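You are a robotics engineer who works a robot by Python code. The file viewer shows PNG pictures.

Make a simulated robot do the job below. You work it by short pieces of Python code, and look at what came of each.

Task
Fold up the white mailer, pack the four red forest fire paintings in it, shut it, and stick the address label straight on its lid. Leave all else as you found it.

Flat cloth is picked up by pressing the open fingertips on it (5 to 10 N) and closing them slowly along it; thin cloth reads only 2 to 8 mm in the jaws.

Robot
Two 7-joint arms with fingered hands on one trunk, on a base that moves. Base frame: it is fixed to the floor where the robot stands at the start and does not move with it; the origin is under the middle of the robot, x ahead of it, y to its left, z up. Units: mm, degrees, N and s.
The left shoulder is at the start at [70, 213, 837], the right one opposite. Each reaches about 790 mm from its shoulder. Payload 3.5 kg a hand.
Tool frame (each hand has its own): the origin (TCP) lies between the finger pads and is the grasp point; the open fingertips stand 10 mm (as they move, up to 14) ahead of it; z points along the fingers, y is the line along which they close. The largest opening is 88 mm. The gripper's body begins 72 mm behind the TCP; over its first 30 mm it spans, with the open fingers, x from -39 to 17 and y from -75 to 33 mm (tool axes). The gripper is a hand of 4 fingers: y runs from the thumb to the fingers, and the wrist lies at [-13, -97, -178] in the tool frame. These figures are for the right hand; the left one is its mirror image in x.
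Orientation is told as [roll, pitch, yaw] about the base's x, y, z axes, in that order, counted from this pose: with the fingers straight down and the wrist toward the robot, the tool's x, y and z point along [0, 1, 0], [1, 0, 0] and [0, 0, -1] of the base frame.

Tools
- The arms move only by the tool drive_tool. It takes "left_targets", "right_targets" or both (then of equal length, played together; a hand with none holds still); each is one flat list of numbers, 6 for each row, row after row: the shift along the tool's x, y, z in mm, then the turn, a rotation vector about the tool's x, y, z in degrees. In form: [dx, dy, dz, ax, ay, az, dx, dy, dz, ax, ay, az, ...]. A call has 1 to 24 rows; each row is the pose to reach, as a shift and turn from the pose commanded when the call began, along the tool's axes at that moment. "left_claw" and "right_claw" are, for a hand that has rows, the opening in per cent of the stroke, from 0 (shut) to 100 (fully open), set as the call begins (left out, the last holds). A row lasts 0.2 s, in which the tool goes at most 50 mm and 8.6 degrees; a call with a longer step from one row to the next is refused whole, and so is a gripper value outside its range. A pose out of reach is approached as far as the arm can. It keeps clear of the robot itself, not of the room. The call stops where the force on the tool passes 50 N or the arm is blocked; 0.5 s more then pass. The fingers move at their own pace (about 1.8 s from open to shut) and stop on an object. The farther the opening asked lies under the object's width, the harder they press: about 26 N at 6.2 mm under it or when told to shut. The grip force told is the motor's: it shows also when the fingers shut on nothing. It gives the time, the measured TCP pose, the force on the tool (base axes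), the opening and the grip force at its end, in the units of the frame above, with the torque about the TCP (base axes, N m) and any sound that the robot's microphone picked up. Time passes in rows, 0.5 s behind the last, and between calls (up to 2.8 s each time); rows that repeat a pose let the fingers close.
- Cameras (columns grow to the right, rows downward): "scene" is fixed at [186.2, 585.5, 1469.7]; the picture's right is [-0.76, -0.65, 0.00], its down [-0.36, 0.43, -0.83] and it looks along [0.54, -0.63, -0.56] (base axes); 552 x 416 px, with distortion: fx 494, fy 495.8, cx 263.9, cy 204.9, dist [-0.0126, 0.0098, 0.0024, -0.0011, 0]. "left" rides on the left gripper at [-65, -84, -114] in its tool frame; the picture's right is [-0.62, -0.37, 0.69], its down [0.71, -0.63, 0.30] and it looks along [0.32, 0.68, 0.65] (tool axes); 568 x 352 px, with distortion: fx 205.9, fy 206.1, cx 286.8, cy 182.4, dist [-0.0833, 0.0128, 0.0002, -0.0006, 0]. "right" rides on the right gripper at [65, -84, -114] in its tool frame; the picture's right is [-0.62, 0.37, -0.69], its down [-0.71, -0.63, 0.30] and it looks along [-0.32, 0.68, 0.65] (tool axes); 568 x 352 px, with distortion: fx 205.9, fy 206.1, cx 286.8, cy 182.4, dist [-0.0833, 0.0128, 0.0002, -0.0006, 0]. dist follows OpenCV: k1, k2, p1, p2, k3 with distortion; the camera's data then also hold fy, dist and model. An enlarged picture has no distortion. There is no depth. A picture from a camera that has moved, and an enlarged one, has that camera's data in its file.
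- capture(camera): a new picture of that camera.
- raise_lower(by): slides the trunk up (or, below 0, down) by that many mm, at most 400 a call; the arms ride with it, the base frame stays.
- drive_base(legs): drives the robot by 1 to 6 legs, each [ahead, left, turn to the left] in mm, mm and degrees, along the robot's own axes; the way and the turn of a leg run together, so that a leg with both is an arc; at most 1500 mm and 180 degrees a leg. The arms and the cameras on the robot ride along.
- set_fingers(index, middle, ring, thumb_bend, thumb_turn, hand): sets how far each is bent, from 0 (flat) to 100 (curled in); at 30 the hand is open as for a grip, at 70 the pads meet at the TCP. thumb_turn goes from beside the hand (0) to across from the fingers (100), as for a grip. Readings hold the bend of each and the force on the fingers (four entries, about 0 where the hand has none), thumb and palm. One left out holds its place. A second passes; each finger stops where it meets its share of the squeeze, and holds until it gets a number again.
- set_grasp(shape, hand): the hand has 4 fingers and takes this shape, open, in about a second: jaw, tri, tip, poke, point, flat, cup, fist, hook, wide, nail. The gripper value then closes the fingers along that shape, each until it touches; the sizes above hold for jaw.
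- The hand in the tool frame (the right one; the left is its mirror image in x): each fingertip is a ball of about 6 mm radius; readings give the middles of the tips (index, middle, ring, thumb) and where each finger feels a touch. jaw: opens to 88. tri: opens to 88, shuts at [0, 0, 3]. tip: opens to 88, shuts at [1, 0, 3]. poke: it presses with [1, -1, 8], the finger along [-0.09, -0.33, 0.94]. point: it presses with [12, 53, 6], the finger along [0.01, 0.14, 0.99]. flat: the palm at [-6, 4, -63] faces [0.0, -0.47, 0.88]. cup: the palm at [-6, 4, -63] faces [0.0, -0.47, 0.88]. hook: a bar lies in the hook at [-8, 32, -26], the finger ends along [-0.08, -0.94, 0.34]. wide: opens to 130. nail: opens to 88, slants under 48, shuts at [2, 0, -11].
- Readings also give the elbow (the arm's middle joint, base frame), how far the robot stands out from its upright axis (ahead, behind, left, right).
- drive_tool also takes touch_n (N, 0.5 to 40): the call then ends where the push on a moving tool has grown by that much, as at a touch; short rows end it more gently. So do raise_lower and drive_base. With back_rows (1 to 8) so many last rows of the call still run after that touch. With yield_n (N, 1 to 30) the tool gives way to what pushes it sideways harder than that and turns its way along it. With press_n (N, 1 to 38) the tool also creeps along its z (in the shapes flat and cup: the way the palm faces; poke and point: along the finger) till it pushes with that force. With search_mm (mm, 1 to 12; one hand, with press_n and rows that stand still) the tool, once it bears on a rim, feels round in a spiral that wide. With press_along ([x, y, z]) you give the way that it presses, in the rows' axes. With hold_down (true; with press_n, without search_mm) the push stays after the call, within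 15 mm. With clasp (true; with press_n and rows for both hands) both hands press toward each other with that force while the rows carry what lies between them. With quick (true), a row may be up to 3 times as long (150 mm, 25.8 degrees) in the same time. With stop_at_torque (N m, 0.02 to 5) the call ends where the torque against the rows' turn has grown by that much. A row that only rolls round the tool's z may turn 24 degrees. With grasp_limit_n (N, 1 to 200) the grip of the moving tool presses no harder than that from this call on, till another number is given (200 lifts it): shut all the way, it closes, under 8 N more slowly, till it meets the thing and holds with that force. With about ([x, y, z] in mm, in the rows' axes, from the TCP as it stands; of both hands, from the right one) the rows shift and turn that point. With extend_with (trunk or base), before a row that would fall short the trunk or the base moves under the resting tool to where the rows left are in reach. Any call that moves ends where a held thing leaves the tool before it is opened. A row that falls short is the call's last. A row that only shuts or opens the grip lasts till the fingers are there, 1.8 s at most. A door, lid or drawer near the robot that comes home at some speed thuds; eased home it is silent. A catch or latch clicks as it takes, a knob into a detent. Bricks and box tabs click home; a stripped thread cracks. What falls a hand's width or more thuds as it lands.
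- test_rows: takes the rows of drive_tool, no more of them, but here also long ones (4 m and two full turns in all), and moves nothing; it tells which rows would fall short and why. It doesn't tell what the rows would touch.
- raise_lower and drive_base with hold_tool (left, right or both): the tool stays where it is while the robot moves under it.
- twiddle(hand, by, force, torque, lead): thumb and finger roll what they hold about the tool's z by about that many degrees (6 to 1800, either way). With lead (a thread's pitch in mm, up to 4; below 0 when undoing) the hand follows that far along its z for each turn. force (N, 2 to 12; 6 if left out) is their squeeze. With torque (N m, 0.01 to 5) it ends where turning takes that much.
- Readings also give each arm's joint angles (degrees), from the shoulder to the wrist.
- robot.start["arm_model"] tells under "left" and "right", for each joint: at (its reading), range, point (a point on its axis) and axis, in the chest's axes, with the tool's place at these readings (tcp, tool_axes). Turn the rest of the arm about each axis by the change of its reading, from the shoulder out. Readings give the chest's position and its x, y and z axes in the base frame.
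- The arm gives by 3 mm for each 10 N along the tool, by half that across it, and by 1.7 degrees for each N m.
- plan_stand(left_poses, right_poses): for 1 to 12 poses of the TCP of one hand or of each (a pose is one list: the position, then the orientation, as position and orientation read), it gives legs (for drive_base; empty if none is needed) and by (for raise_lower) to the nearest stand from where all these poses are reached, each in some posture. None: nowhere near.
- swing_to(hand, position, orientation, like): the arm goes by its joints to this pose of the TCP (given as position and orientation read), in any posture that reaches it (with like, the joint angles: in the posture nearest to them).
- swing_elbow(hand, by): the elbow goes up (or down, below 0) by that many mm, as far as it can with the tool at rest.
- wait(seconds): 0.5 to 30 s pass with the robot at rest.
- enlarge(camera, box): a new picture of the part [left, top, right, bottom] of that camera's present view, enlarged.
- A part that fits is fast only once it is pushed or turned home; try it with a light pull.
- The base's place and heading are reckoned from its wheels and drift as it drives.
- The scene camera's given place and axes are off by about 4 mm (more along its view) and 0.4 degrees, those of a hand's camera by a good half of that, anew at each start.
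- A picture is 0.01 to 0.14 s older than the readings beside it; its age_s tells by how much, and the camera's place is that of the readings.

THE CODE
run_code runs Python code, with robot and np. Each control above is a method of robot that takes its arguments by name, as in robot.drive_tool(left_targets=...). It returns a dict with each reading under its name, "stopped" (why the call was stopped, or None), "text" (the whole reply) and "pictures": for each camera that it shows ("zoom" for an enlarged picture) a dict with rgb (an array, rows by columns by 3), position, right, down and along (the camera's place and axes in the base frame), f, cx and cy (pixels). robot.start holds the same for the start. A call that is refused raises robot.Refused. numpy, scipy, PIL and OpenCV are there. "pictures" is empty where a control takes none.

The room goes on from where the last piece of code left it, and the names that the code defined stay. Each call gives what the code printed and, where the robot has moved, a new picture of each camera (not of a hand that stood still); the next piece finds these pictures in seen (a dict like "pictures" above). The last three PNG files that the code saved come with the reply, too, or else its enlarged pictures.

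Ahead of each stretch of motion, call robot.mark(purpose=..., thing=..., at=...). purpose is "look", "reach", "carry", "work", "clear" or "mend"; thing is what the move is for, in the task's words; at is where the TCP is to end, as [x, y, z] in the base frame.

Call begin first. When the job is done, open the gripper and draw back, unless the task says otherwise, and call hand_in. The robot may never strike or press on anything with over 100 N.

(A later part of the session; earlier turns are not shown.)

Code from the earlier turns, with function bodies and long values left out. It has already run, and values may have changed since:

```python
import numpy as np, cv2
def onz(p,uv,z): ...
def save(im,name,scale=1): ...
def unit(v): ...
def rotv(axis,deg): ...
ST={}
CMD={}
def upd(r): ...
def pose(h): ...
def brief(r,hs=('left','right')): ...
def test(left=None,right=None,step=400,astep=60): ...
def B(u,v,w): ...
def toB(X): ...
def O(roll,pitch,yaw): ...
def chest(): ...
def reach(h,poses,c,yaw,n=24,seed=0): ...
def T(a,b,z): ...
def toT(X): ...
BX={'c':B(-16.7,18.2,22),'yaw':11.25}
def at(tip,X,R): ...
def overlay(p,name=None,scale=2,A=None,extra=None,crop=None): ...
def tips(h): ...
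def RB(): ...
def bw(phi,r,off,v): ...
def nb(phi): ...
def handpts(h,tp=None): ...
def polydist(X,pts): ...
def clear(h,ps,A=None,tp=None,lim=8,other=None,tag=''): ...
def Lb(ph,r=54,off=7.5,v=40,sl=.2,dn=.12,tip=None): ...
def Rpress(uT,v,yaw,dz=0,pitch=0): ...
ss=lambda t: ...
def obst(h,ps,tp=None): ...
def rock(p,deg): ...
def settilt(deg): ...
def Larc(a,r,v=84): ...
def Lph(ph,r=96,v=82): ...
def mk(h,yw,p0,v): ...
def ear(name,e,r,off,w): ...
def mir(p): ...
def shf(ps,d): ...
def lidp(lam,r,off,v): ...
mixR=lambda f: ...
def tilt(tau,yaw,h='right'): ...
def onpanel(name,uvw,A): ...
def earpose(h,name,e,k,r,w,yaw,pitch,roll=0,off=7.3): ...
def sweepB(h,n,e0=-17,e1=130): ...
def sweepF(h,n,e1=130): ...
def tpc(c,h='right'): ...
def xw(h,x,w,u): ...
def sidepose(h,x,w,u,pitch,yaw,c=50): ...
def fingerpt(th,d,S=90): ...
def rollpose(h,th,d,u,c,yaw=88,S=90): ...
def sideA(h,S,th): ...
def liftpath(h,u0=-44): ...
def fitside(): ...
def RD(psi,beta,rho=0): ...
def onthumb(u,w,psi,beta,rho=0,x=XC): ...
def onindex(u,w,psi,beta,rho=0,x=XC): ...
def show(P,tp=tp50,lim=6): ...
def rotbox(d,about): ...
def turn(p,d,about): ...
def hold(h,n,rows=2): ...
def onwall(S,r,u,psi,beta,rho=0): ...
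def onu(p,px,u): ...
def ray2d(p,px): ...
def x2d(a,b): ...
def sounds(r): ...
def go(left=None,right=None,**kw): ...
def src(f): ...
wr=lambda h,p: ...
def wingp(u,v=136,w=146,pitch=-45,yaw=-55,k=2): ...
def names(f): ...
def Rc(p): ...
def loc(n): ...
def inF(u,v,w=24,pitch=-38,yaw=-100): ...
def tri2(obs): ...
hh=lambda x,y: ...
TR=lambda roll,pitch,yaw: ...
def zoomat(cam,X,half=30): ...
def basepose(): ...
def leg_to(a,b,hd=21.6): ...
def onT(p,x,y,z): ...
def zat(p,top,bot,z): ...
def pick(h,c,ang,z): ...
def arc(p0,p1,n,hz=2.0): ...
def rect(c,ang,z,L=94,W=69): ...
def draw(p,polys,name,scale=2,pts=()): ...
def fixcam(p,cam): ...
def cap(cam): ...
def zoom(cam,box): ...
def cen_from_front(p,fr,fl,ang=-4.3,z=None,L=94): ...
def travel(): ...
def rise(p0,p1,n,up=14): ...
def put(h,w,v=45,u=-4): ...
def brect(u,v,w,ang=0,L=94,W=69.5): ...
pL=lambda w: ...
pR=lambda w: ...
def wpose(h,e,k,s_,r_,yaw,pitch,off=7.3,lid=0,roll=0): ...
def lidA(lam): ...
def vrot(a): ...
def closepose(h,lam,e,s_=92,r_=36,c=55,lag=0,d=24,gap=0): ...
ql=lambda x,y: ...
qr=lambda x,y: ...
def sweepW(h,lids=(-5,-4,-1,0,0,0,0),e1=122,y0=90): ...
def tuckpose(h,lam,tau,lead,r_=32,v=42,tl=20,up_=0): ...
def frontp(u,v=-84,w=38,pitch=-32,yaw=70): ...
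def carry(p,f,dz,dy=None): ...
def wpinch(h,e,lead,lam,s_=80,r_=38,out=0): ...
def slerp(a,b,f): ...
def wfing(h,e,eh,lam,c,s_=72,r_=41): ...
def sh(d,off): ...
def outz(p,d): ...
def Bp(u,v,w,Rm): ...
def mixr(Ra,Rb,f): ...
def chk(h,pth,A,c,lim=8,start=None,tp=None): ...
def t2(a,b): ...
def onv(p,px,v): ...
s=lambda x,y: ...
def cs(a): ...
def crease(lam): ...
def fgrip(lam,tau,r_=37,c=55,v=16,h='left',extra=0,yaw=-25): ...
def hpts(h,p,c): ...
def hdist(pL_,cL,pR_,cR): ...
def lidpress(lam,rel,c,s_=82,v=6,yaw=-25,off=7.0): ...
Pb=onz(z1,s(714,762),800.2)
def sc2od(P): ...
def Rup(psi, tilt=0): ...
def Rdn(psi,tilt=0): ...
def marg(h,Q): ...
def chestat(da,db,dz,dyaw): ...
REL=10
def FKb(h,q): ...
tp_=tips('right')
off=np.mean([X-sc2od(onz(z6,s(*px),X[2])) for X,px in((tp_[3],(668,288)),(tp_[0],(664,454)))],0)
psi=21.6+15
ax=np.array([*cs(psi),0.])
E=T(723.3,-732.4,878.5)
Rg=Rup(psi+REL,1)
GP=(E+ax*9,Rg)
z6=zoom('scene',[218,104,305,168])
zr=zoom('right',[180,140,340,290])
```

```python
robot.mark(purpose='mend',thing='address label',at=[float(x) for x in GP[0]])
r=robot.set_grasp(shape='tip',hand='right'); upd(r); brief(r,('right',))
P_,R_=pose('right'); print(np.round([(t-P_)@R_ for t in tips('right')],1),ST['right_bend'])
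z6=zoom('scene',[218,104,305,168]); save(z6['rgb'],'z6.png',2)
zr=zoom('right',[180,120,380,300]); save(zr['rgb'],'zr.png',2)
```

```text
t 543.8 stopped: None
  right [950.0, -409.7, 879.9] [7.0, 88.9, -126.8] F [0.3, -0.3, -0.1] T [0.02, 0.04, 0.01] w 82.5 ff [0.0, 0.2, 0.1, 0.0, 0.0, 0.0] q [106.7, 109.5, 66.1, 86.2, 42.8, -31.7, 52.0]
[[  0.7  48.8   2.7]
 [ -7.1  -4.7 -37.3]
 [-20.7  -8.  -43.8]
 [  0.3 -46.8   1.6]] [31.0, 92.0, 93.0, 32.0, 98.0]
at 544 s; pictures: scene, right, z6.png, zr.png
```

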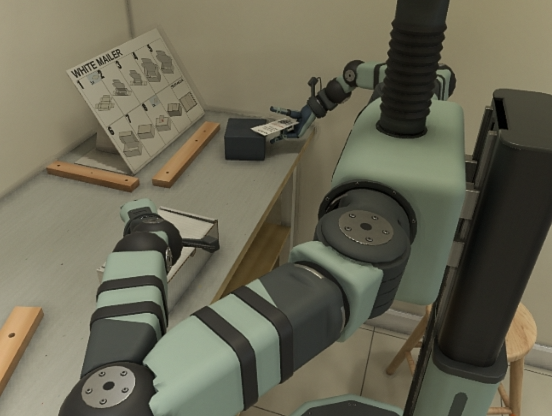

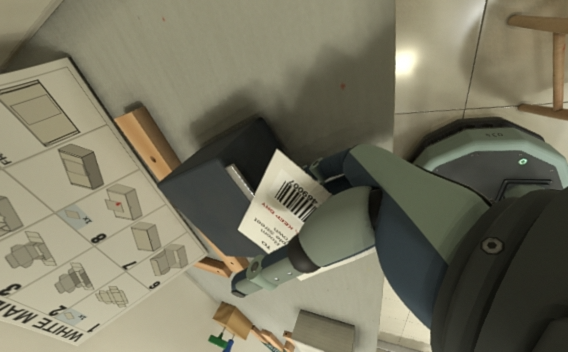

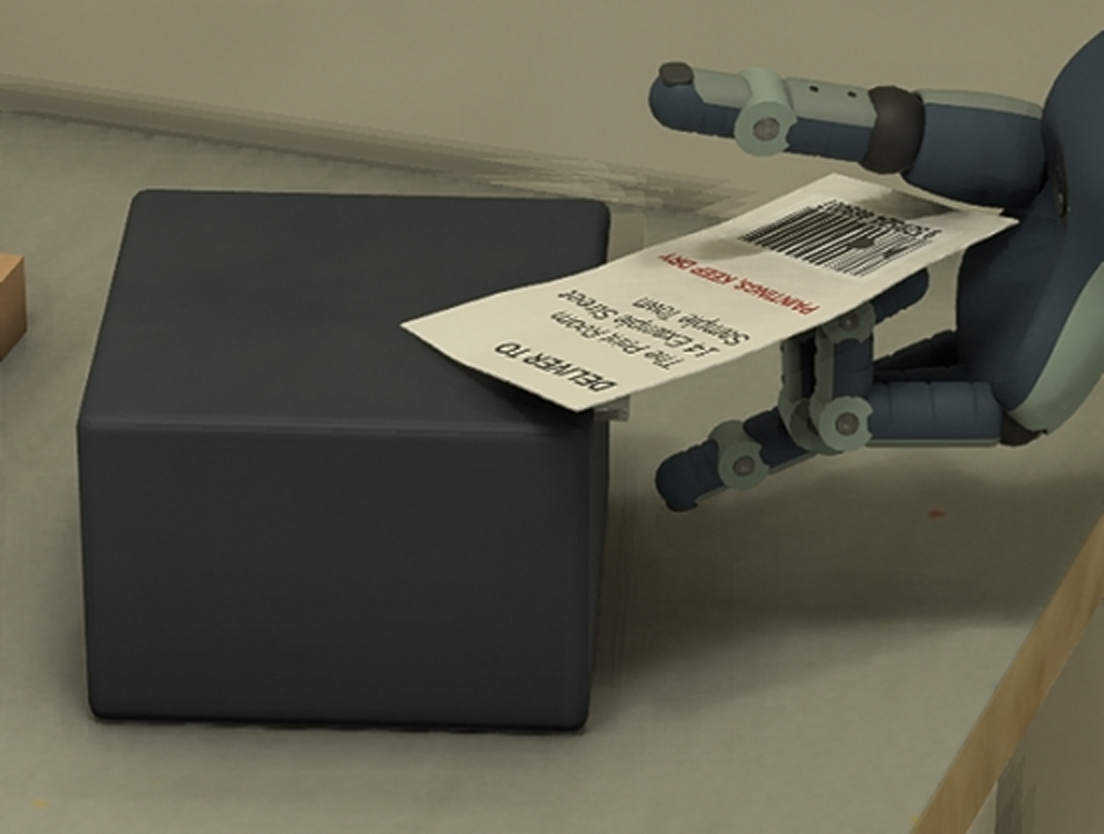

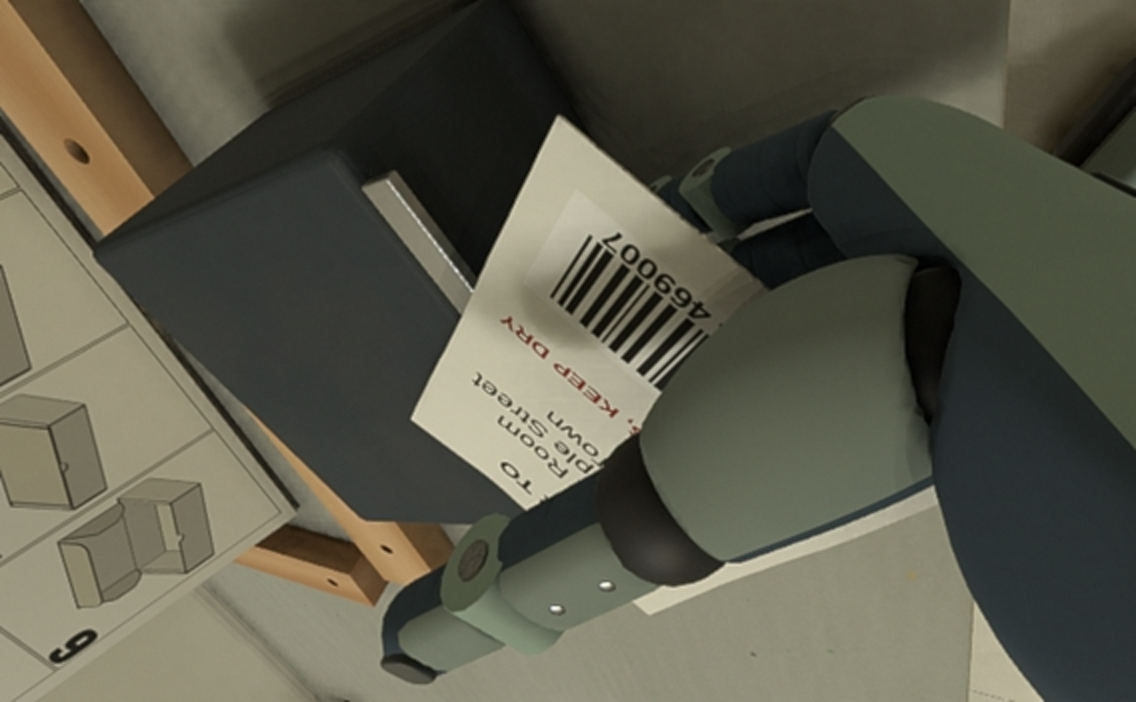

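```python
z6=zoom('scene',[240,104,315,160]); save(z6['rgb'],'z6.png',2)
zr=zoom('right',[200,120,400,310]); save(zr['rgb'],'zr.png',2)
z4=zoom('left',[400,0,500,62]); save(z4['rgb'],'z4.png',2)
print(z6.get('age_s'))
```

```text
0.089
at 544 s; pictures: z6.png, zr.png, z4.png
```

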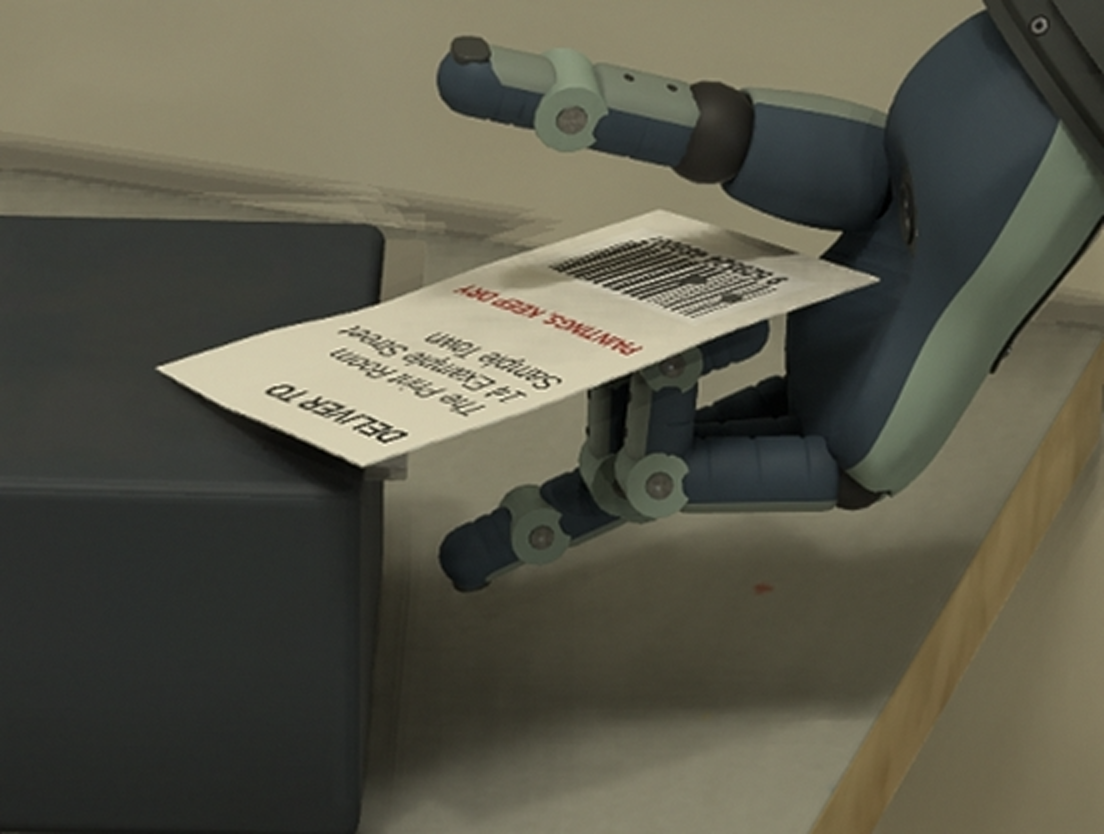

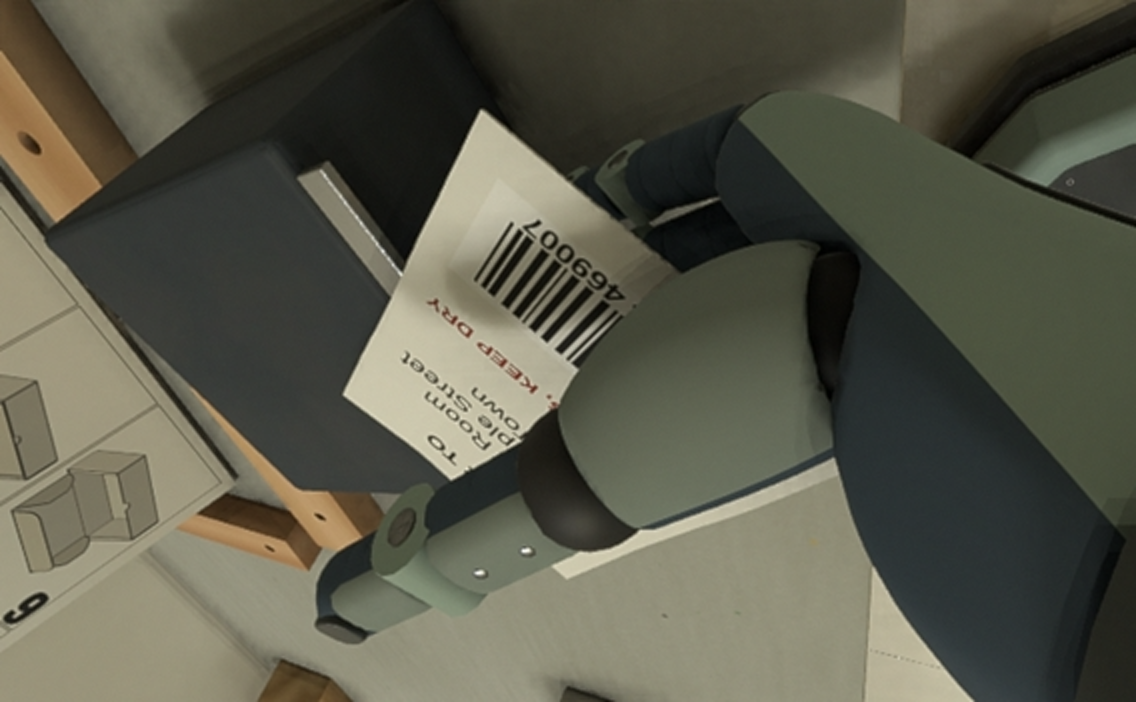

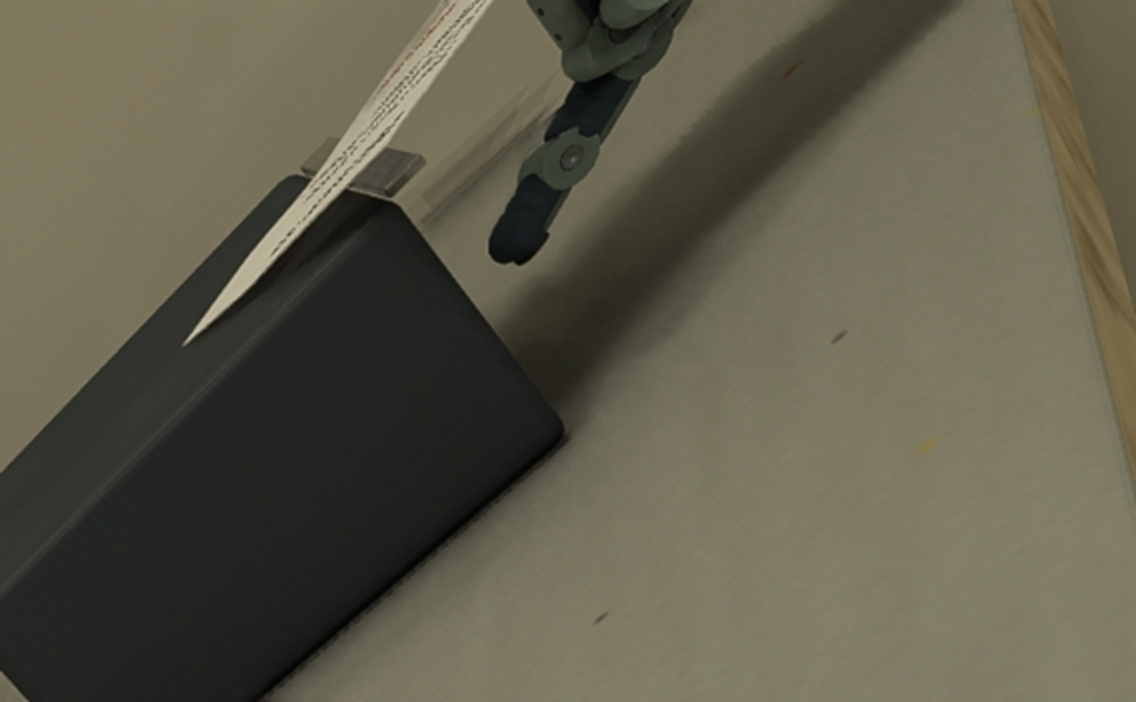

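```python
P_,R_=pose('right')
def tool(X): return (np.asarray(X)-P_)@R_
# scene ray mapped into the present frame, with the local offset from the fingertips
tp_=tips('right')
offs=[X-sc2od(onz(z6,s(*px),X[2])) for X,px in((tp_[3],(470,85)),(tp_[0],(470,555)))]; print(np.round(offs,1)); off=np.mean(offs,0)
def sray(p,px):
    a=sc2od(onz(p,px,900))+off; b=sc2od(onz(p,px,800))+off; return a,unit(b-a)
def hray(p,px):
    a=np.array(p['position'],float); return a,unit(onz(p,px,700)-a)
def meet(*rs):
    A_=sum(np.eye(3)-np.outer(d,d) for o,d in rs); b_=sum((np.eye(3)-np.outer(d,d))@o for o,d in rs); X=np.linalg.solve(A_,b_)
    return X,[round(float(np.linalg.norm(np.cross(X-o,d))),1) for o,d in rs]
C={}
for n,a,b in(('FR',(157,368),(343,394)),('FL',(361,467),(566,578)),('NR',(659,210),(483,109))):
    X,e=meet(sray(z6,s(*a)),hray(zr,s(*b))); C[n]=X; print(n,toT(X).round(1),'tool',tool(X).round(1),e)
C['NL']=C['NR']+C['FL']-C['FR']; print('NL',toT(C['NL']).round(1),tool(C['NL']).round(1))
print(np.linalg.norm(C['FR']-C['FL']),np.linalg.norm(C['FR']-C['NR']))
n_=unit(np.cross(C['FR']-C['NR'],C['FL']-C['FR'])); ex=unit(C['FR']-C['NR']); ey=np.cross(n_,ex)
def lab(X): d=X-C['NR']; return np.array([d@ex,d@ey,d@n_])
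print('TCP',lab(P_+R_@np.array([1,0,3.])).round(1),'tips',[lab(t).round(1).tolist() for t in tp_])
for px in((692,278),(732,297)):
    o,d=sray(z6,s(*px)); X=o+d*((C['NR']-o)@n_)/(d@n_); print('spot',lab(X).round(1),tool(X).round(1))
print('axis in tool',(ex@R_).round(2),'normal',(n_@R_).round(2))
```

```text
[[-12.4   1.    0. ]
 [ -9.1  -2.7   0. ]]
FR [ 789.  -700.8  877. ] tool [-3.6  1.7 63.9] [2.3, 2.3]
FL [ 732.5 -650.2  888.3] tool [-73.1  -9.2  33.3] [2.7, 2.7]
NR [ 714.9 -786.4  882.5] tool [ 43.4  -1.7 -39.2] [1.8, 1.8]
NL [ 658.4 -735.8  893.8] [-26.2 -12.6 -69.7]
76.71802062900073 113.31804356368751
TCP [56.  20.8 -3.1] tips [[57.3, 14.3, -51.4], [22.5, 45.2, -2.8], [22.2, 60.6, -1.7], [53.6, 28.7, 43.1]]
spot [18.4 43.2 -0. ] [ -3.2  -7.3 -40. ]
spot [19.2 58.4  0. ] [-17.2  -9.4 -45.5]
axis in tool [-0.41  0.03  0.91] normal [ 0.12 -0.99  0.09]
at 544 s; pictures: none, as the robot has not moved
```

```python
r=go(right=[CMD['right']]*3,right_claw=0,grasp_limit_n=10)
P_,R_=pose('right'); print(np.round([(t-P_)@R_ for t in tips('right')],1),ST['right_bend'])
z6=zoom('scene',[240,104,315,160]); save(z6['rgb'],'z6.png',2)
zr=zoom('right',[200,120,400,310]); save(zr['rgb'],'zr.png',2)
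z4=zoom('left',[400,0,500,62]); save(z4['rgb'],'z4.png',2)
```

```text
t 549.1 stopped: None
  right [950.1, -409.6, 879.9] [7.2, 88.9, -126.4] F [-0.2, 0.0, -0.8] T [0.01, -0.01, 0.0] w 0.0 ff [7.7, 0.0, 0.0, 0.1, 8.5, 0.1] q [106.7, 109.5, 66.1, 86.2, 42.8, -31.7, 52.0]
  > left_mean force: [-0.05, 0.19, 0.01]
  > right_mean force: [0.19, -0.04, 0.01]
  > right_touch: [[0.8, -2.9, 2.5], -, -, [1.5, -3.1, 2.5]]
  > right joints allow a turn about the tool's z of: [80.0, -160.0]
[[  1.8  -0.9   3. ]
 [ -7.2  -3.1 -43.2]
 [-21.5  -6.4 -49.6]
 [ -0.   -7.8   2.6]] [71.0, 95.0, 97.0, 68.0, 100.0]
at 549 s; pictures: scene, right, z6.png, zr.png, z4.png
```

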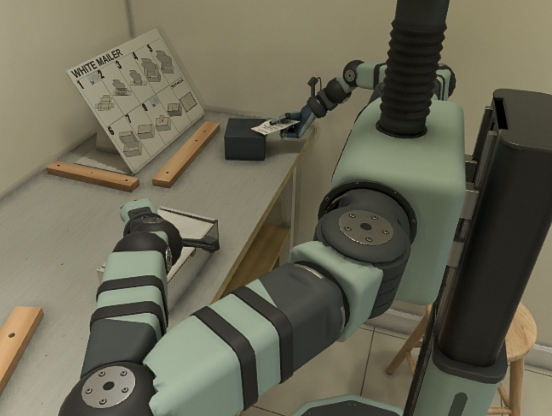

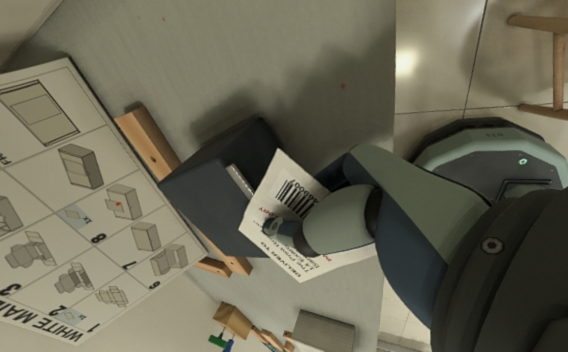

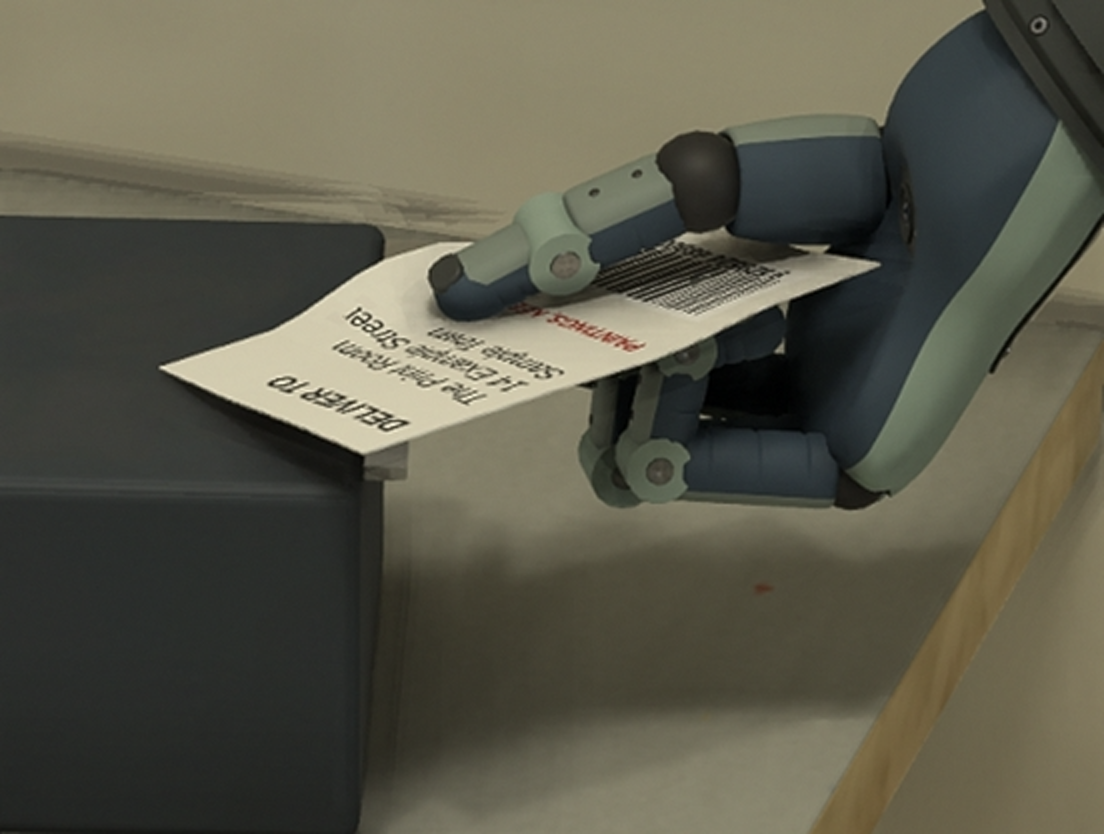

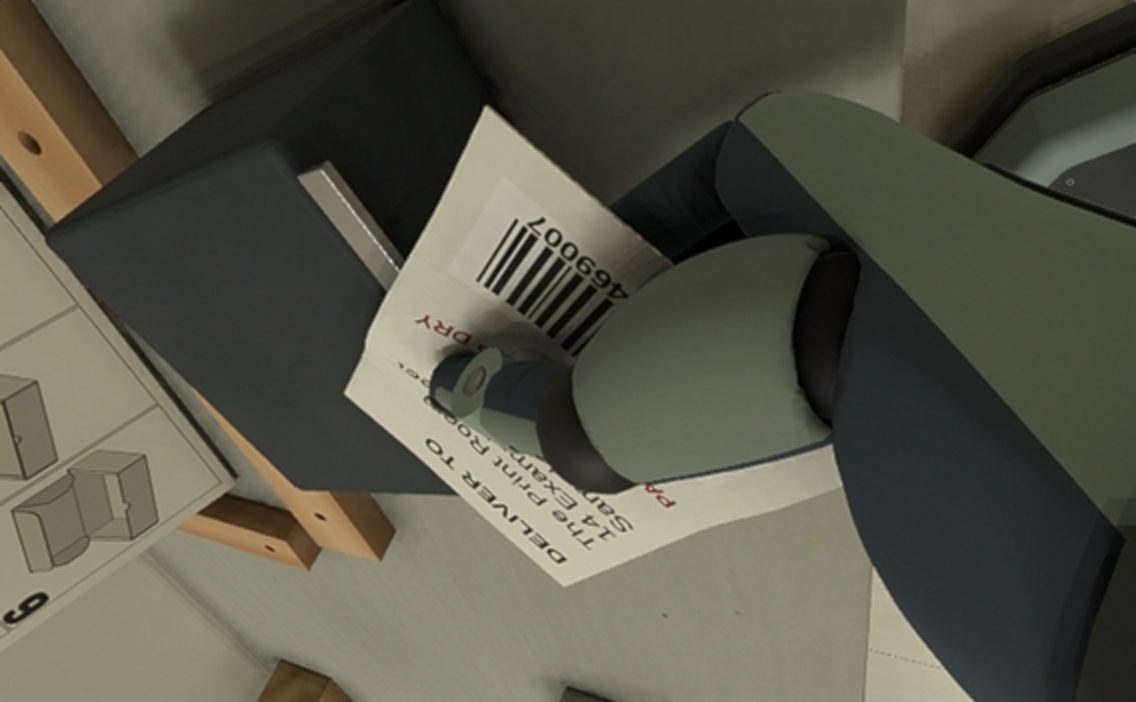

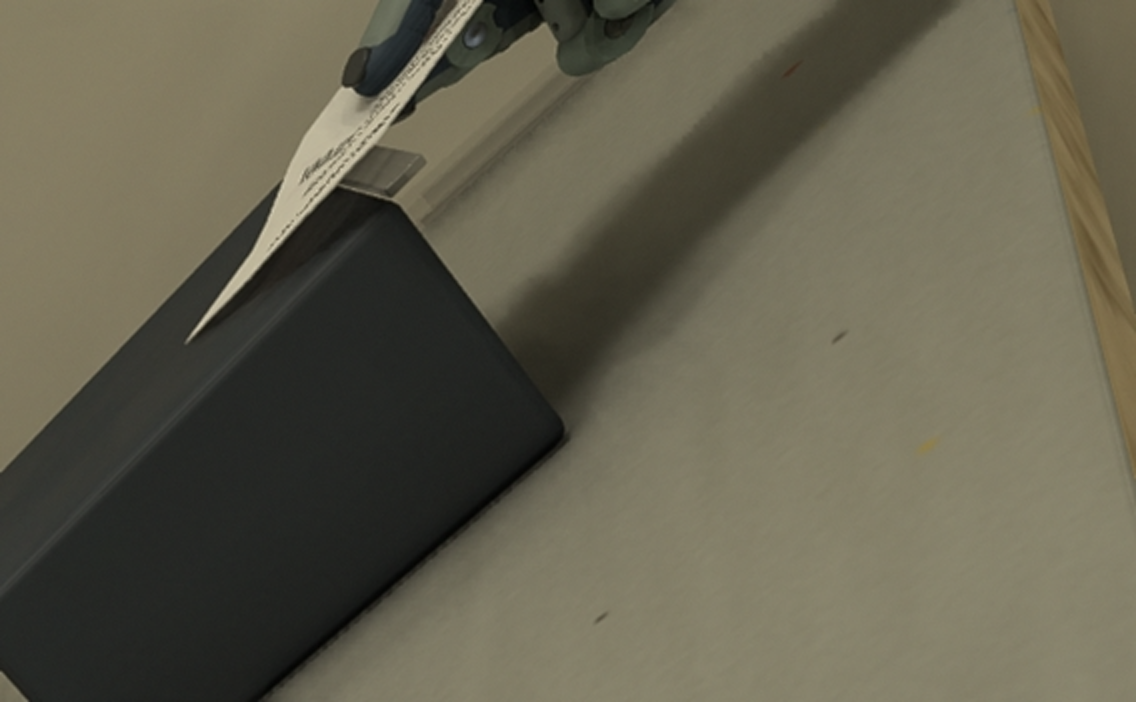

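```python
p0=CMD['right']; back=-(T(1,0,0)-T(0,0,0)); lft=T(0,1,0)-T(0,0,0)
pth=[(p0[0]+np.array([0,0,6.])+back*1,p0[1]),(p0[0]+np.array([0,0,18.])+back*4,p0[1]),(p0[0]+np.array([0,0,36.])+back*10+lft*6,p0[1]),(p0[0]+np.array([0,0,55.])+back*16+lft*20,p0[1])]
robot.mark(purpose='carry',thing='address label',at=[float(x) for x in B(0,-40,100)])
r=go(right=pth)
z6=zoom('scene',[232,88,312,148]); save(z6['rgb'],'z6.png',2)
zr=zoom('right',[200,120,400,310]); save(zr['rgb'],'zr.png',2)
```

```text
t 550.5 stopped: None
  right [925.7, -395.4, 933.6] [6.8, 88.9, -126.9] F [0.6, -0.7, 0.0] T [0.02, 0.0, -0.01] w 0.0 ff [8.0, 0.2, 0.0, 0.1, 8.7, 0.0] q [105.8, 115.1, 80.3, 95.9, 54.8, -28.1, 54.9]
  > right_touch: [[0.8, -3.1, 2.6], -, -, [1.5, -2.9, 1.5]]
  > right joints allow a turn about the tool's z of: [40.0, -310.0]
at 551 s; pictures: scene, right, z6.png, zr.png
```

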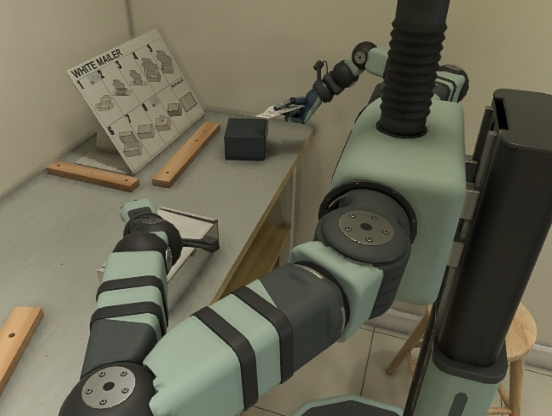

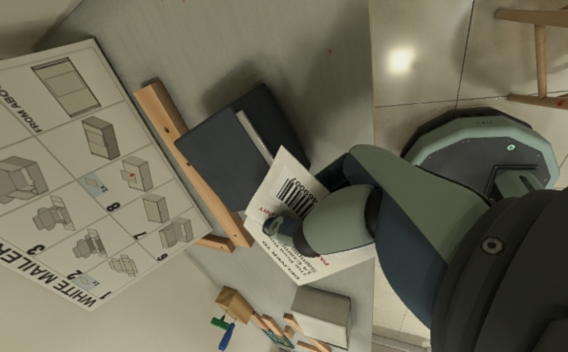

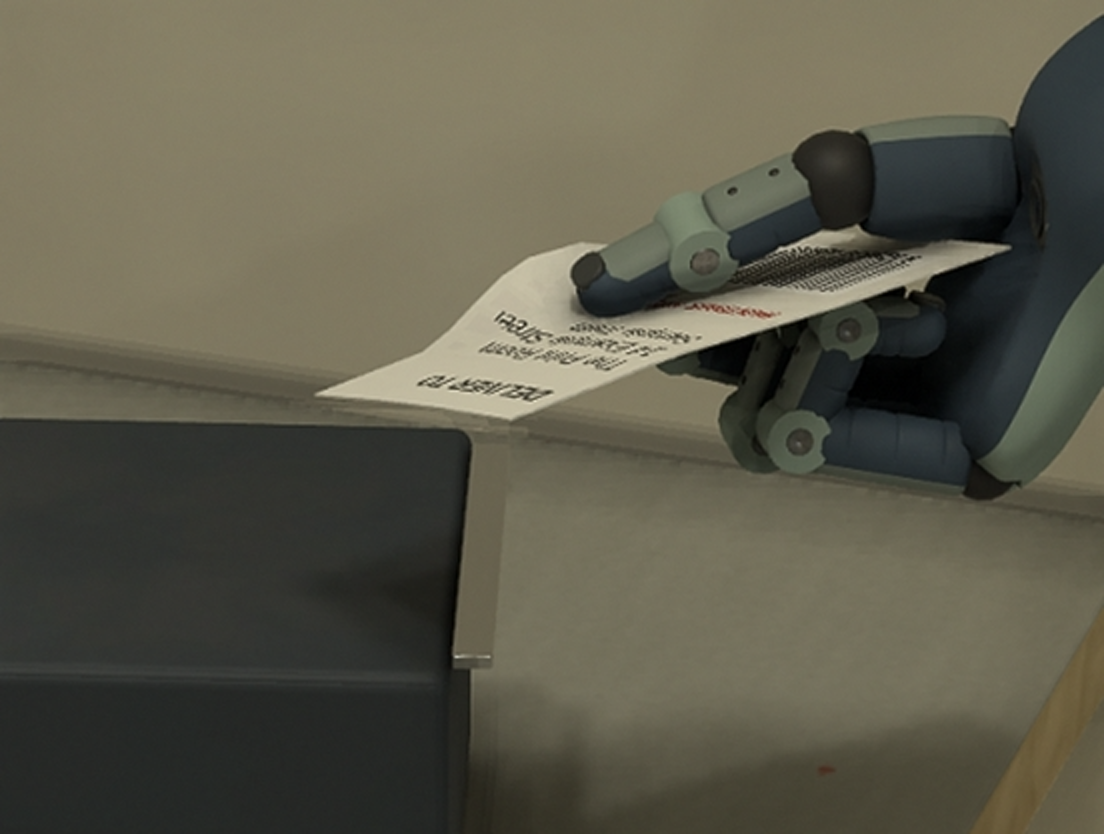

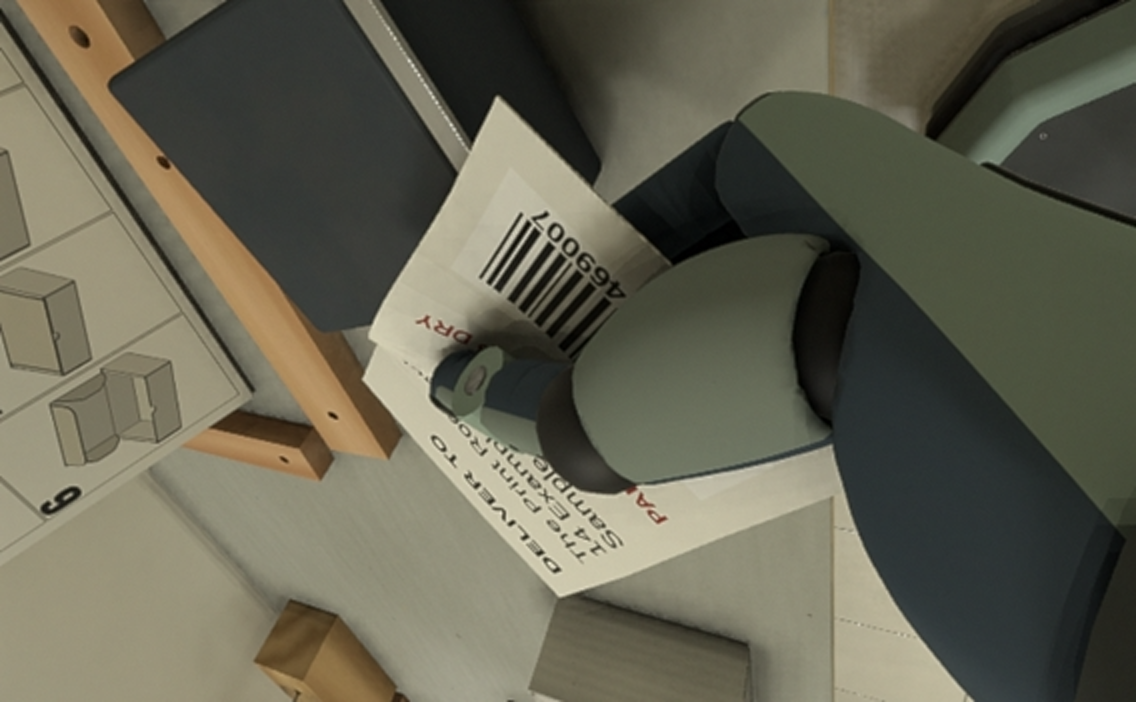

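```python
P_,R_=pose('right'); tp_=tips('right')
o_=tp_[3]-sc2od(onz(z6,s(606,285),tp_[3][2])); print(o_,off); off=(o_+off)/2
for n,a,b in(('FR',(315,394),(363,379)),('FL',(512,419),(558,596))):
    X,e=meet(sray(z6,s(*a)),hray(zr,s(*b))); C[n]=X; print(n,toT(X).round(1),'tool',tool(X).round(1),e)
print(np.linalg.norm(C['FR']-C['FL']))
o,d=hray(zr,s(497,97)); 
for y in(-4,0,4): t_=(y-tool(o)[1])/(d@R_[:,1]); print('NR',tool(o+d*t_).round(1))
o,d=sray(z6,s(1011,246))
for x in(-32,-26,-20): t_=(x-tool(o)[0])/(d@R_[:,0]); print('NL',tool(o+d*t_).round(1))
```

```text
[-14.17267747   3.36438853   0.        ] [-10.70997265  -0.83259647   0.        ]
FR [ 769.7 -681.   924. ] tool [-2.1  8.4 61.2] [2.6, 2.6]
FL [ 715.1 -633.2  946.9] tool [-68.3 -14.1  31.1] [3.5, 3.5]
76.1212794528631
NR [ 47.8  -4.  -43.4]
NR [ 46.9  -0.  -40.2]
NR [ 46.    4.  -37.1]
NL [-32.  -23.8 -72.1]
NL [-26.  -21.2 -73.3]
NL [-20.  -18.6 -74.5]
at 551 s; pictures: none, as the robot has not moved
```

```python
for n,px,x in(('ringPIP',(799,441),-28),('ringDIP',(848,328),-28),('midPIP',(752,432),-14),('ringMCP',(985,470),-25),('idxDIP',(680,360),-4)):
    o,d=sray(z6,s(*px)); t_=(x-tool(o)[0])/(d@R_[:,0]); print(n,tool(o+d*t_).round(1))
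FRt,FLt,NRt,NLt=np.array([-2,8.4,61.2]),np.array([-68.3,-14.1,31.1]),np.array([47,0,-40.]),np.array([-23,-20,-74.])
def labframe():
    ey=unit(FLt-FRt); ex=(FRt+FLt-NRt-NLt); ex=unit(ex-ey*(ex@ey)); return np.stack([ex,ey,np.cross(ex,ey)],1),(FRt+FLt)/2
KN=np.array([[-22,30,-33],[-8,33,-30],[4,26,-36.],[-22,28,-75]])
def lay(th,u=56,v=-21,w=68.5,yaw=0):
    M,F=labframe(); return at(F,B(u,v,w),rotv([0,0,1],yaw)@vrot(th)@RB()@M.T)
for th in(28,33,38): p=lay(th); print(th,[toB(p[0]+p[1]@k).round(0).tolist() for k in KN],'wrist',toB(wr('right',p)).round(0))
BX0=dict(BX); c0=chest()[0]
def Lpose(u,v,pitch,yaw,lean=0): return at(np.array([0,0,3.]),B(u,v,75),vrot(lean)@O(0,pitch,yaw))
print('plan X')
for da,db,dy in((0,200,0),(0,200,-20),(-80,200,-20),(-80,280,-20),(-120,200,-35),(-120,300,-35),(-40,300,-30)):
    c=chestat(da,db,0,dy)
    m,Q,J=reach('right',[lay(36),lay(30,u=-10,w=80)],c,21.2+dy,n=20)
    mL,QL,JL=reach('left',[Lpose(48,-45,-40,-90),Lpose(48,-21,0,-90,20)],c,21.2+dy,n=12)
    print(da,db,dy,m.round(0),Q[0].round(0),'L',mL.round(0))
print('plan Y')
for a_,b_,yw in((840,-160,25),(845,-150,45),(845,-150,65),(830,-250,25),(830,-250,45),(800,-175,60)):
    BX['c']=T(a_,b_,802.8); BX['yaw']=21.6+yw
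    m,Q,J=reach('right',[lay(36),lay(30,u=-10,w=80)],c0,21.2,n=20)
    mL,QL,JL=reach('left',[Lpose(48,-45,-40,-90),Lpose(48,-21,0,-90,20)],c0,21.2,n=12)
    print(a_,b_,yw,m.round(0),Q[0].round(0),'L',mL.round(0),QL[1].round(0))
BX.update(BX0)
```

```text
ringPIP [-28.   15.6 -32.2]
ringDIP [-28.   -7.3 -41.5]
midPIP [-14.   19.5 -25.2]
ringMCP [-25.   25.8 -69.7]
idxDIP [ -4.    7.8 -12.3]
28 [[-30.0, -11.0, 67.0], [-32.0, -25.0, 69.0], [-38.0, -31.0, 82.0], [-66.0, 6.0, 79.0]] wrist [-110.   76.  219.]
33 [[-30.0, -11.0, 74.0], [-32.0, -25.0, 77.0], [-37.0, -31.0, 90.0], [-65.0, 6.0, 90.0]] wrist [-96.  76. 233.]
38 [[-29.0, -11.0, 82.0], [-31.0, -25.0, 84.0], [-34.0, -31.0, 98.0], [-62.0, 6.0, 101.0]] wrist [-81.  76. 246.]
plan X
0 200 0 [14.  1.] [ 136.   -5.   28.  121.   52.   -5. -158.] L [18. -9.]
0 200 -20 [1. 1.] [ 132.  -21.   39.  101.   53.  -11. -171.] L [53. 27.]
-80 200 -20 [3. 1.] [115. -20.  44.  70.  68. -10. 166.] L [44. -9.]
-80 280 -20 [13.  1.] [115.  -7.  43.  75.  65.  -3. 159.] L [20. -9.]
-120 200 -35 [-9.  9.] [  55.  -22. -146.   79.   83.  114.   42.] L [61. -9.]
-120 300 -35 [ 1. 16.] [ 64. -22. 133.  41. -16.  85.   4.] L [35. -9.]
-40 300 -30 [10.  2.] [116. -13.  46.  77.  63.  -2. 158.] L [48. -9.]
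plan Y
840 -160 25 [1. 1.] [114. -11.  62.  91.  81.   6. 171.] L [55. 37.] [107.  14.  43.  66.   5. -45. -60.]
845 -150 45 [15.  6.] [121.  -8.  53. 101.  60.  10. 157.] L [42. 45.] [113.  22.  42.  82.   8. -25. -48.]
845 -150 65 [27. 23.] [119.   4.  53. 106.  49.  17. 130.] L [33. 47.] [119.  26.  39.  97.  12.  -5. -32.]
830 -250 25 [-9.  8.] [  39.  -22. -146.   99.   83.  114.   21.] L [50. 26.] [ 91.   3.  87.  46.  57. -30. -95.]
830 -250 45 [20.  9.] [122.  12.  51. 117.  61.  21. 152.] L [45. 30.] [113.   7.  40.  80.   3. -19. -34.]
800 -175 60 [26. 10.] [122.   5.  55. 118.  56.  22. 145.] L [28. 39.] [119.  26.  43. 105.  13.  -1. -33.]
at 551 s; pictures: none, as the robot has not moved
```

```python
KN=np.array([[-22,16,-32],[-8,20,-25],[4,22,-36.],[-20,26,-70],[2,8,-12]])
for th in(20,24,28): p=lay(th); print(th,[toB(p[0]+p[1]@k).round(0).tolist() for k in KN],'wrist',toB(wr('right',p)).round(0))
tpTipR=np.array([[1.8,-.9,3],[-7,-3,-43],[-21.5,-6,-49],[0,-7.8,2.6]])
def tpTip(c,h='left'):
    y=6.3+.41*c; return np.array([[0.7,y,2.7],[-7,-4,-40],[-21,-7,-46],[0.3,-y,2.]])*[1 if h=='right' else -1,1,1]
def hdist2(pL_,tL,pR_,tR):
    a=handpts('left',tL); b=handpts('right',tR)
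    A_=pL_[0]+a[1]@pL_[1].T; B_=pR_[0]+b[1]@pR_[1].T
    d=np.linalg.norm(A_[:,None]-B_[None],axis=2)-a[2][:,None]-b[2][None]
    i,j=np.unravel_index(d.argmin(),d.shape); return round(d.min()),a[0][i],b[0][j]
print(sorted(set(handpts('left',tpTip(55))[0])))
for yw in(-90,90):
  for lean in(10,25,40):
    pL_=Lpose(48,-21,0,yw,lean); print(yw,lean,hdist2(pL_,tpTip(55),lay(26),tpTipR),toB(wr('left',pL_)).round(0),'cam',toB(pL_[0]+pL_[1]@np.array([-65,-84,-114.])).round(0))
for a_,b_,yw in((810,-175,60),(810,-175,72),(840,-175,60),(840,-175,72),(840,-220,60),(840,-220,72)):
    BX['c']=T(a_,b_,802.8); BX['yaw']=21.6+yw
    m,Q,J=reach('right',[lay(26),lay(26,u=-30,w=80)],c0,21.2,n=20)
    mL,QL,JL=reach('left',[Lpose(48,-21,0,-90,25),Lpose(48,-21,0,-90,40),Lpose(-45,-21,0,-90,0)],c0,21.2,n=12)
    print(a_,b_,yw,m.round(0),Q[0].round(0),toT(J[0][3]).round(0),'L',mL.round(0),QL[1].round(0),toT(JL[1][3]).round(0))
BX.update(BX0)
```

```text
20 [[-24.0, -7.0, 67.0], [-23.0, -23.0, 68.0], [-38.0, -30.0, 72.0], [-62.0, 3.0, 64.0], [-12.0, -34.0, 81.0]] wrist [-129.   76.  195.]
24 [[-24.0, -7.0, 73.0], [-23.0, -23.0, 73.0], [-37.0, -30.0, 79.0], [-62.0, 3.0, 72.0], [-11.0, -34.0, 85.0]] wrist [-120.   76.  207.]
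28 [[-24.0, -7.0, 78.0], [-23.0, -23.0, 79.0], [-36.0, -30.0, 85.0], [-62.0, 3.0, 81.0], [-9.0, -34.0, 90.0]] wrist [-110.   76.  219.]
['cam', 'flange', 'index1', 'index2', 'middle1', 'middle2', 'palm', 'ring1', 'ring2', 'thumb1', 'thumb2', 'wrist']
-90 10 (31, 'index2', 'thumb2') [ 92.  76. 251.] cam [  4.  63. 202.]
-90 25 (34, 'index2', 'index2') [136.  76. 234.] cam [ 39.  63. 209.]
-90 40 (34, 'index2', 'index2') [174.  76. 205.] cam [ 73.  63. 206.]
90 10 (26, 'ring2', 'thumb2') [  67. -118.  256.] cam [ 132. -105.  179.]
90 25 (35, 'thumb2', 'index2') [ 113. -118.  245.] cam [ 156. -105.  154.]
90 40 (35, 'thumb2', 'index2') [ 154. -118.  222.] cam [ 173. -105.  123.]
810 -175 60 [23.  7.] [116.  12.  55. 121.  51.  36. 142.] [ 671. -423. 1217.] L [45. 49. 23.] [106.  36.  51.  95.   6. -16. -35.] [ 652.  195. 1156.]
810 -175 72 [24. 13.] [100.  29.  72. 120.  50.  37. 109.] [ 668. -503. 1143.] L [37. 40. 26.] [ 77.  47.  97. 104.  37.   5. -44.] [ 623.  237. 1058.]
840 -175 60 [30. 14.] [115.  13.  54. 114.  46.  33. 134.] [ 672. -429. 1212.] L [49. 54. 29.] [105.  31.  49.  86.   3. -21. -33.] [ 663.  176. 1155.]
840 -175 72 [31. 20.] [100.  28.  70. 113.  46.  33. 103.] [ 669. -500. 1144.] L [45. 47. 26.] [ 79.  43.  96.  96.  37.   1. -46.] [ 635.  222. 1061.]
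840 -220 60 [26. 12.] [101.  31.  70. 118.  56.  39. 119.] [ 663. -512. 1148.] L [50. 47. 25.] [105.  24.  48.  85.   0. -18. -27.] [ 677.  143. 1159.]
840 -220 72 [28. 19.] [ 97.  39.  74. 116.  45.  32.  94.] [ 645. -547. 1126.] L [47. 48. 20.] [109.  27.  45.  96.   1.  -1. -20.] [ 667.  157. 1175.]
at 551 s; pictures: none, as the robot has not moved
```

```python
robot.mark(purpose='reach',thing='white mailer, to turn it for the label',at=[float(x) for x in B(0,0,65)])
r=robot.set_grasp(shape='wide',hand='left'); upd(r)
P_,R_=pose('left'); tpW=np.array([(t-P_)@R_ for t in tips('left')]); print(tpW.round(1),ST['left_bend'])
mid=(tpW[1]+tpW[3])/2; d_=tpW[1]-tpW[3]; pit=np.degrees(np.arctan2(d_[2],d_[1])); print(mid,pit)
Rw=O(0,-pit,-90)
W0=at(mid,B(0,0,73.5),Rw); print([toB(W0[0]+W0[1]@t).round(0).tolist() for t in tpW])
cB=B(0,0,0); cN=T(835,-180,802.8)
def tw(f,p=W0): Rz=rotv([0,0,1],73*f); return (cB+(cN-cB)*f+Rz@(p[0]-cB),Rz@p[1])
Ra=CMD['left'][1]
pathL=[Bp(-18,45,135,mixr(Ra,Rw,.5)),(W0[0]+np.array([0,0,35.])+RB()@np.array([-3,10,0]),mixr(Ra,Rw,.92)),(W0[0]+np.array([0,0,14.]),Rw),(W0[0]+np.array([0,0,3.]),Rw)]
for p in pathL: print([toB(p[0]+p[1]@t).round(0).tolist() for t in tpW])
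t=test(left=pathL+[tw(f) for f in(0,.25,.5,.75,1)])
```

```text
[[ -4.8  67.6 -10.7]
 [  9.5  68.2  -9.4]
 [ 23.5  66.  -10.2]
 [  0.5 -70.  -11. ]] [14.0, 17.0, 17.0, 0.0, 100.0]
[  5.   -0.9 -10.2] 0.6633078993416571
[[-10.0, -68.0, 75.0], [4.0, -69.0, 74.0], [19.0, -67.0, 74.0], [-4.0, 69.0, 74.0]]
[[0.0, -15.0, 163.0], [14.0, -10.0, 163.0], [26.0, -3.0, 163.0], [-44.0, 110.0, 127.0]]
[[-9.0, -58.0, 112.0], [5.0, -58.0, 111.0], [19.0, -55.0, 112.0], [-12.0, 79.0, 106.0]]
[[-10.0, -68.0, 89.0], [4.0, -69.0, 88.0], [19.0, -67.0, 88.0], [-4.0, 69.0, 88.0]]
[[-10.0, -68.0, 78.0], [4.0, -69.0, 77.0], [19.0, -67.0, 77.0], [-4.0, 69.0, 77.0]]
every row is in reach
left fingertips at the last pose, as now bent (base frame): [[911.0, 130.0, 874.0], [910.0, 144.0, 872.0], [908.0, 158.0, 874.0], [772.0, 133.0, 875.0]]
at 551 s; pictures: scene, left
```

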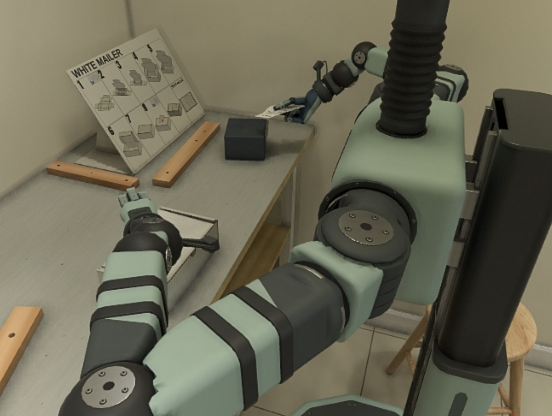

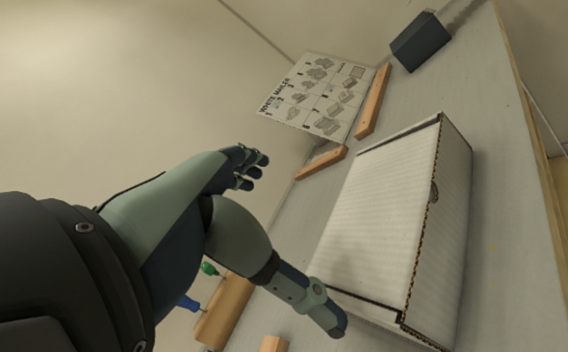

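```python
r=go(left=pathL,quiet=True)
Wc=(W0[0]+np.array([0,0,-1.]),Rw)
r=go(left=[Wc]*5,press_n=10)
print(np.round([toB(t) for t in tips('left')],1))
overlay(cap('left'),'oL.png')
```

```text
resync left
t 555.8 stopped: None
  left [798.1, 127.8, 861.6] [0.4, -0.9, -71.8] F [-1.0, 3.0, 9.9] T [-0.18, -0.15, -0.05] w 129.6 ff [0.2, 5.9, 0.1, 0.0, 3.7, 0.0] q [99.8, 27.5, 73.3, 96.8, 40.0, -20.1, -105.1]
  > left_mean force: [-1.45, 1.59, 7.98]
  > left_touch: [-, [12.2, 75.4, -6.9], -, [-0.3, -70.8, -8.4]]
  > right_mean force: [-0.11, -0.07, -0.08]
  > right_touch: [[0.6, -3.1, 1.5], -, -, [1.3, -2.9, 1.5]]
  > left joints allow a turn about the tool's z of: [100.0, -140.0]
[[-10.6 -73.8  72.3]
 [  3.2 -73.6  72.1]
 [ 17.2 -73.9  73.2]
 [ -5.7  69.2  72. ]]
at 556 s; pictures: scene, left, oL.png
```

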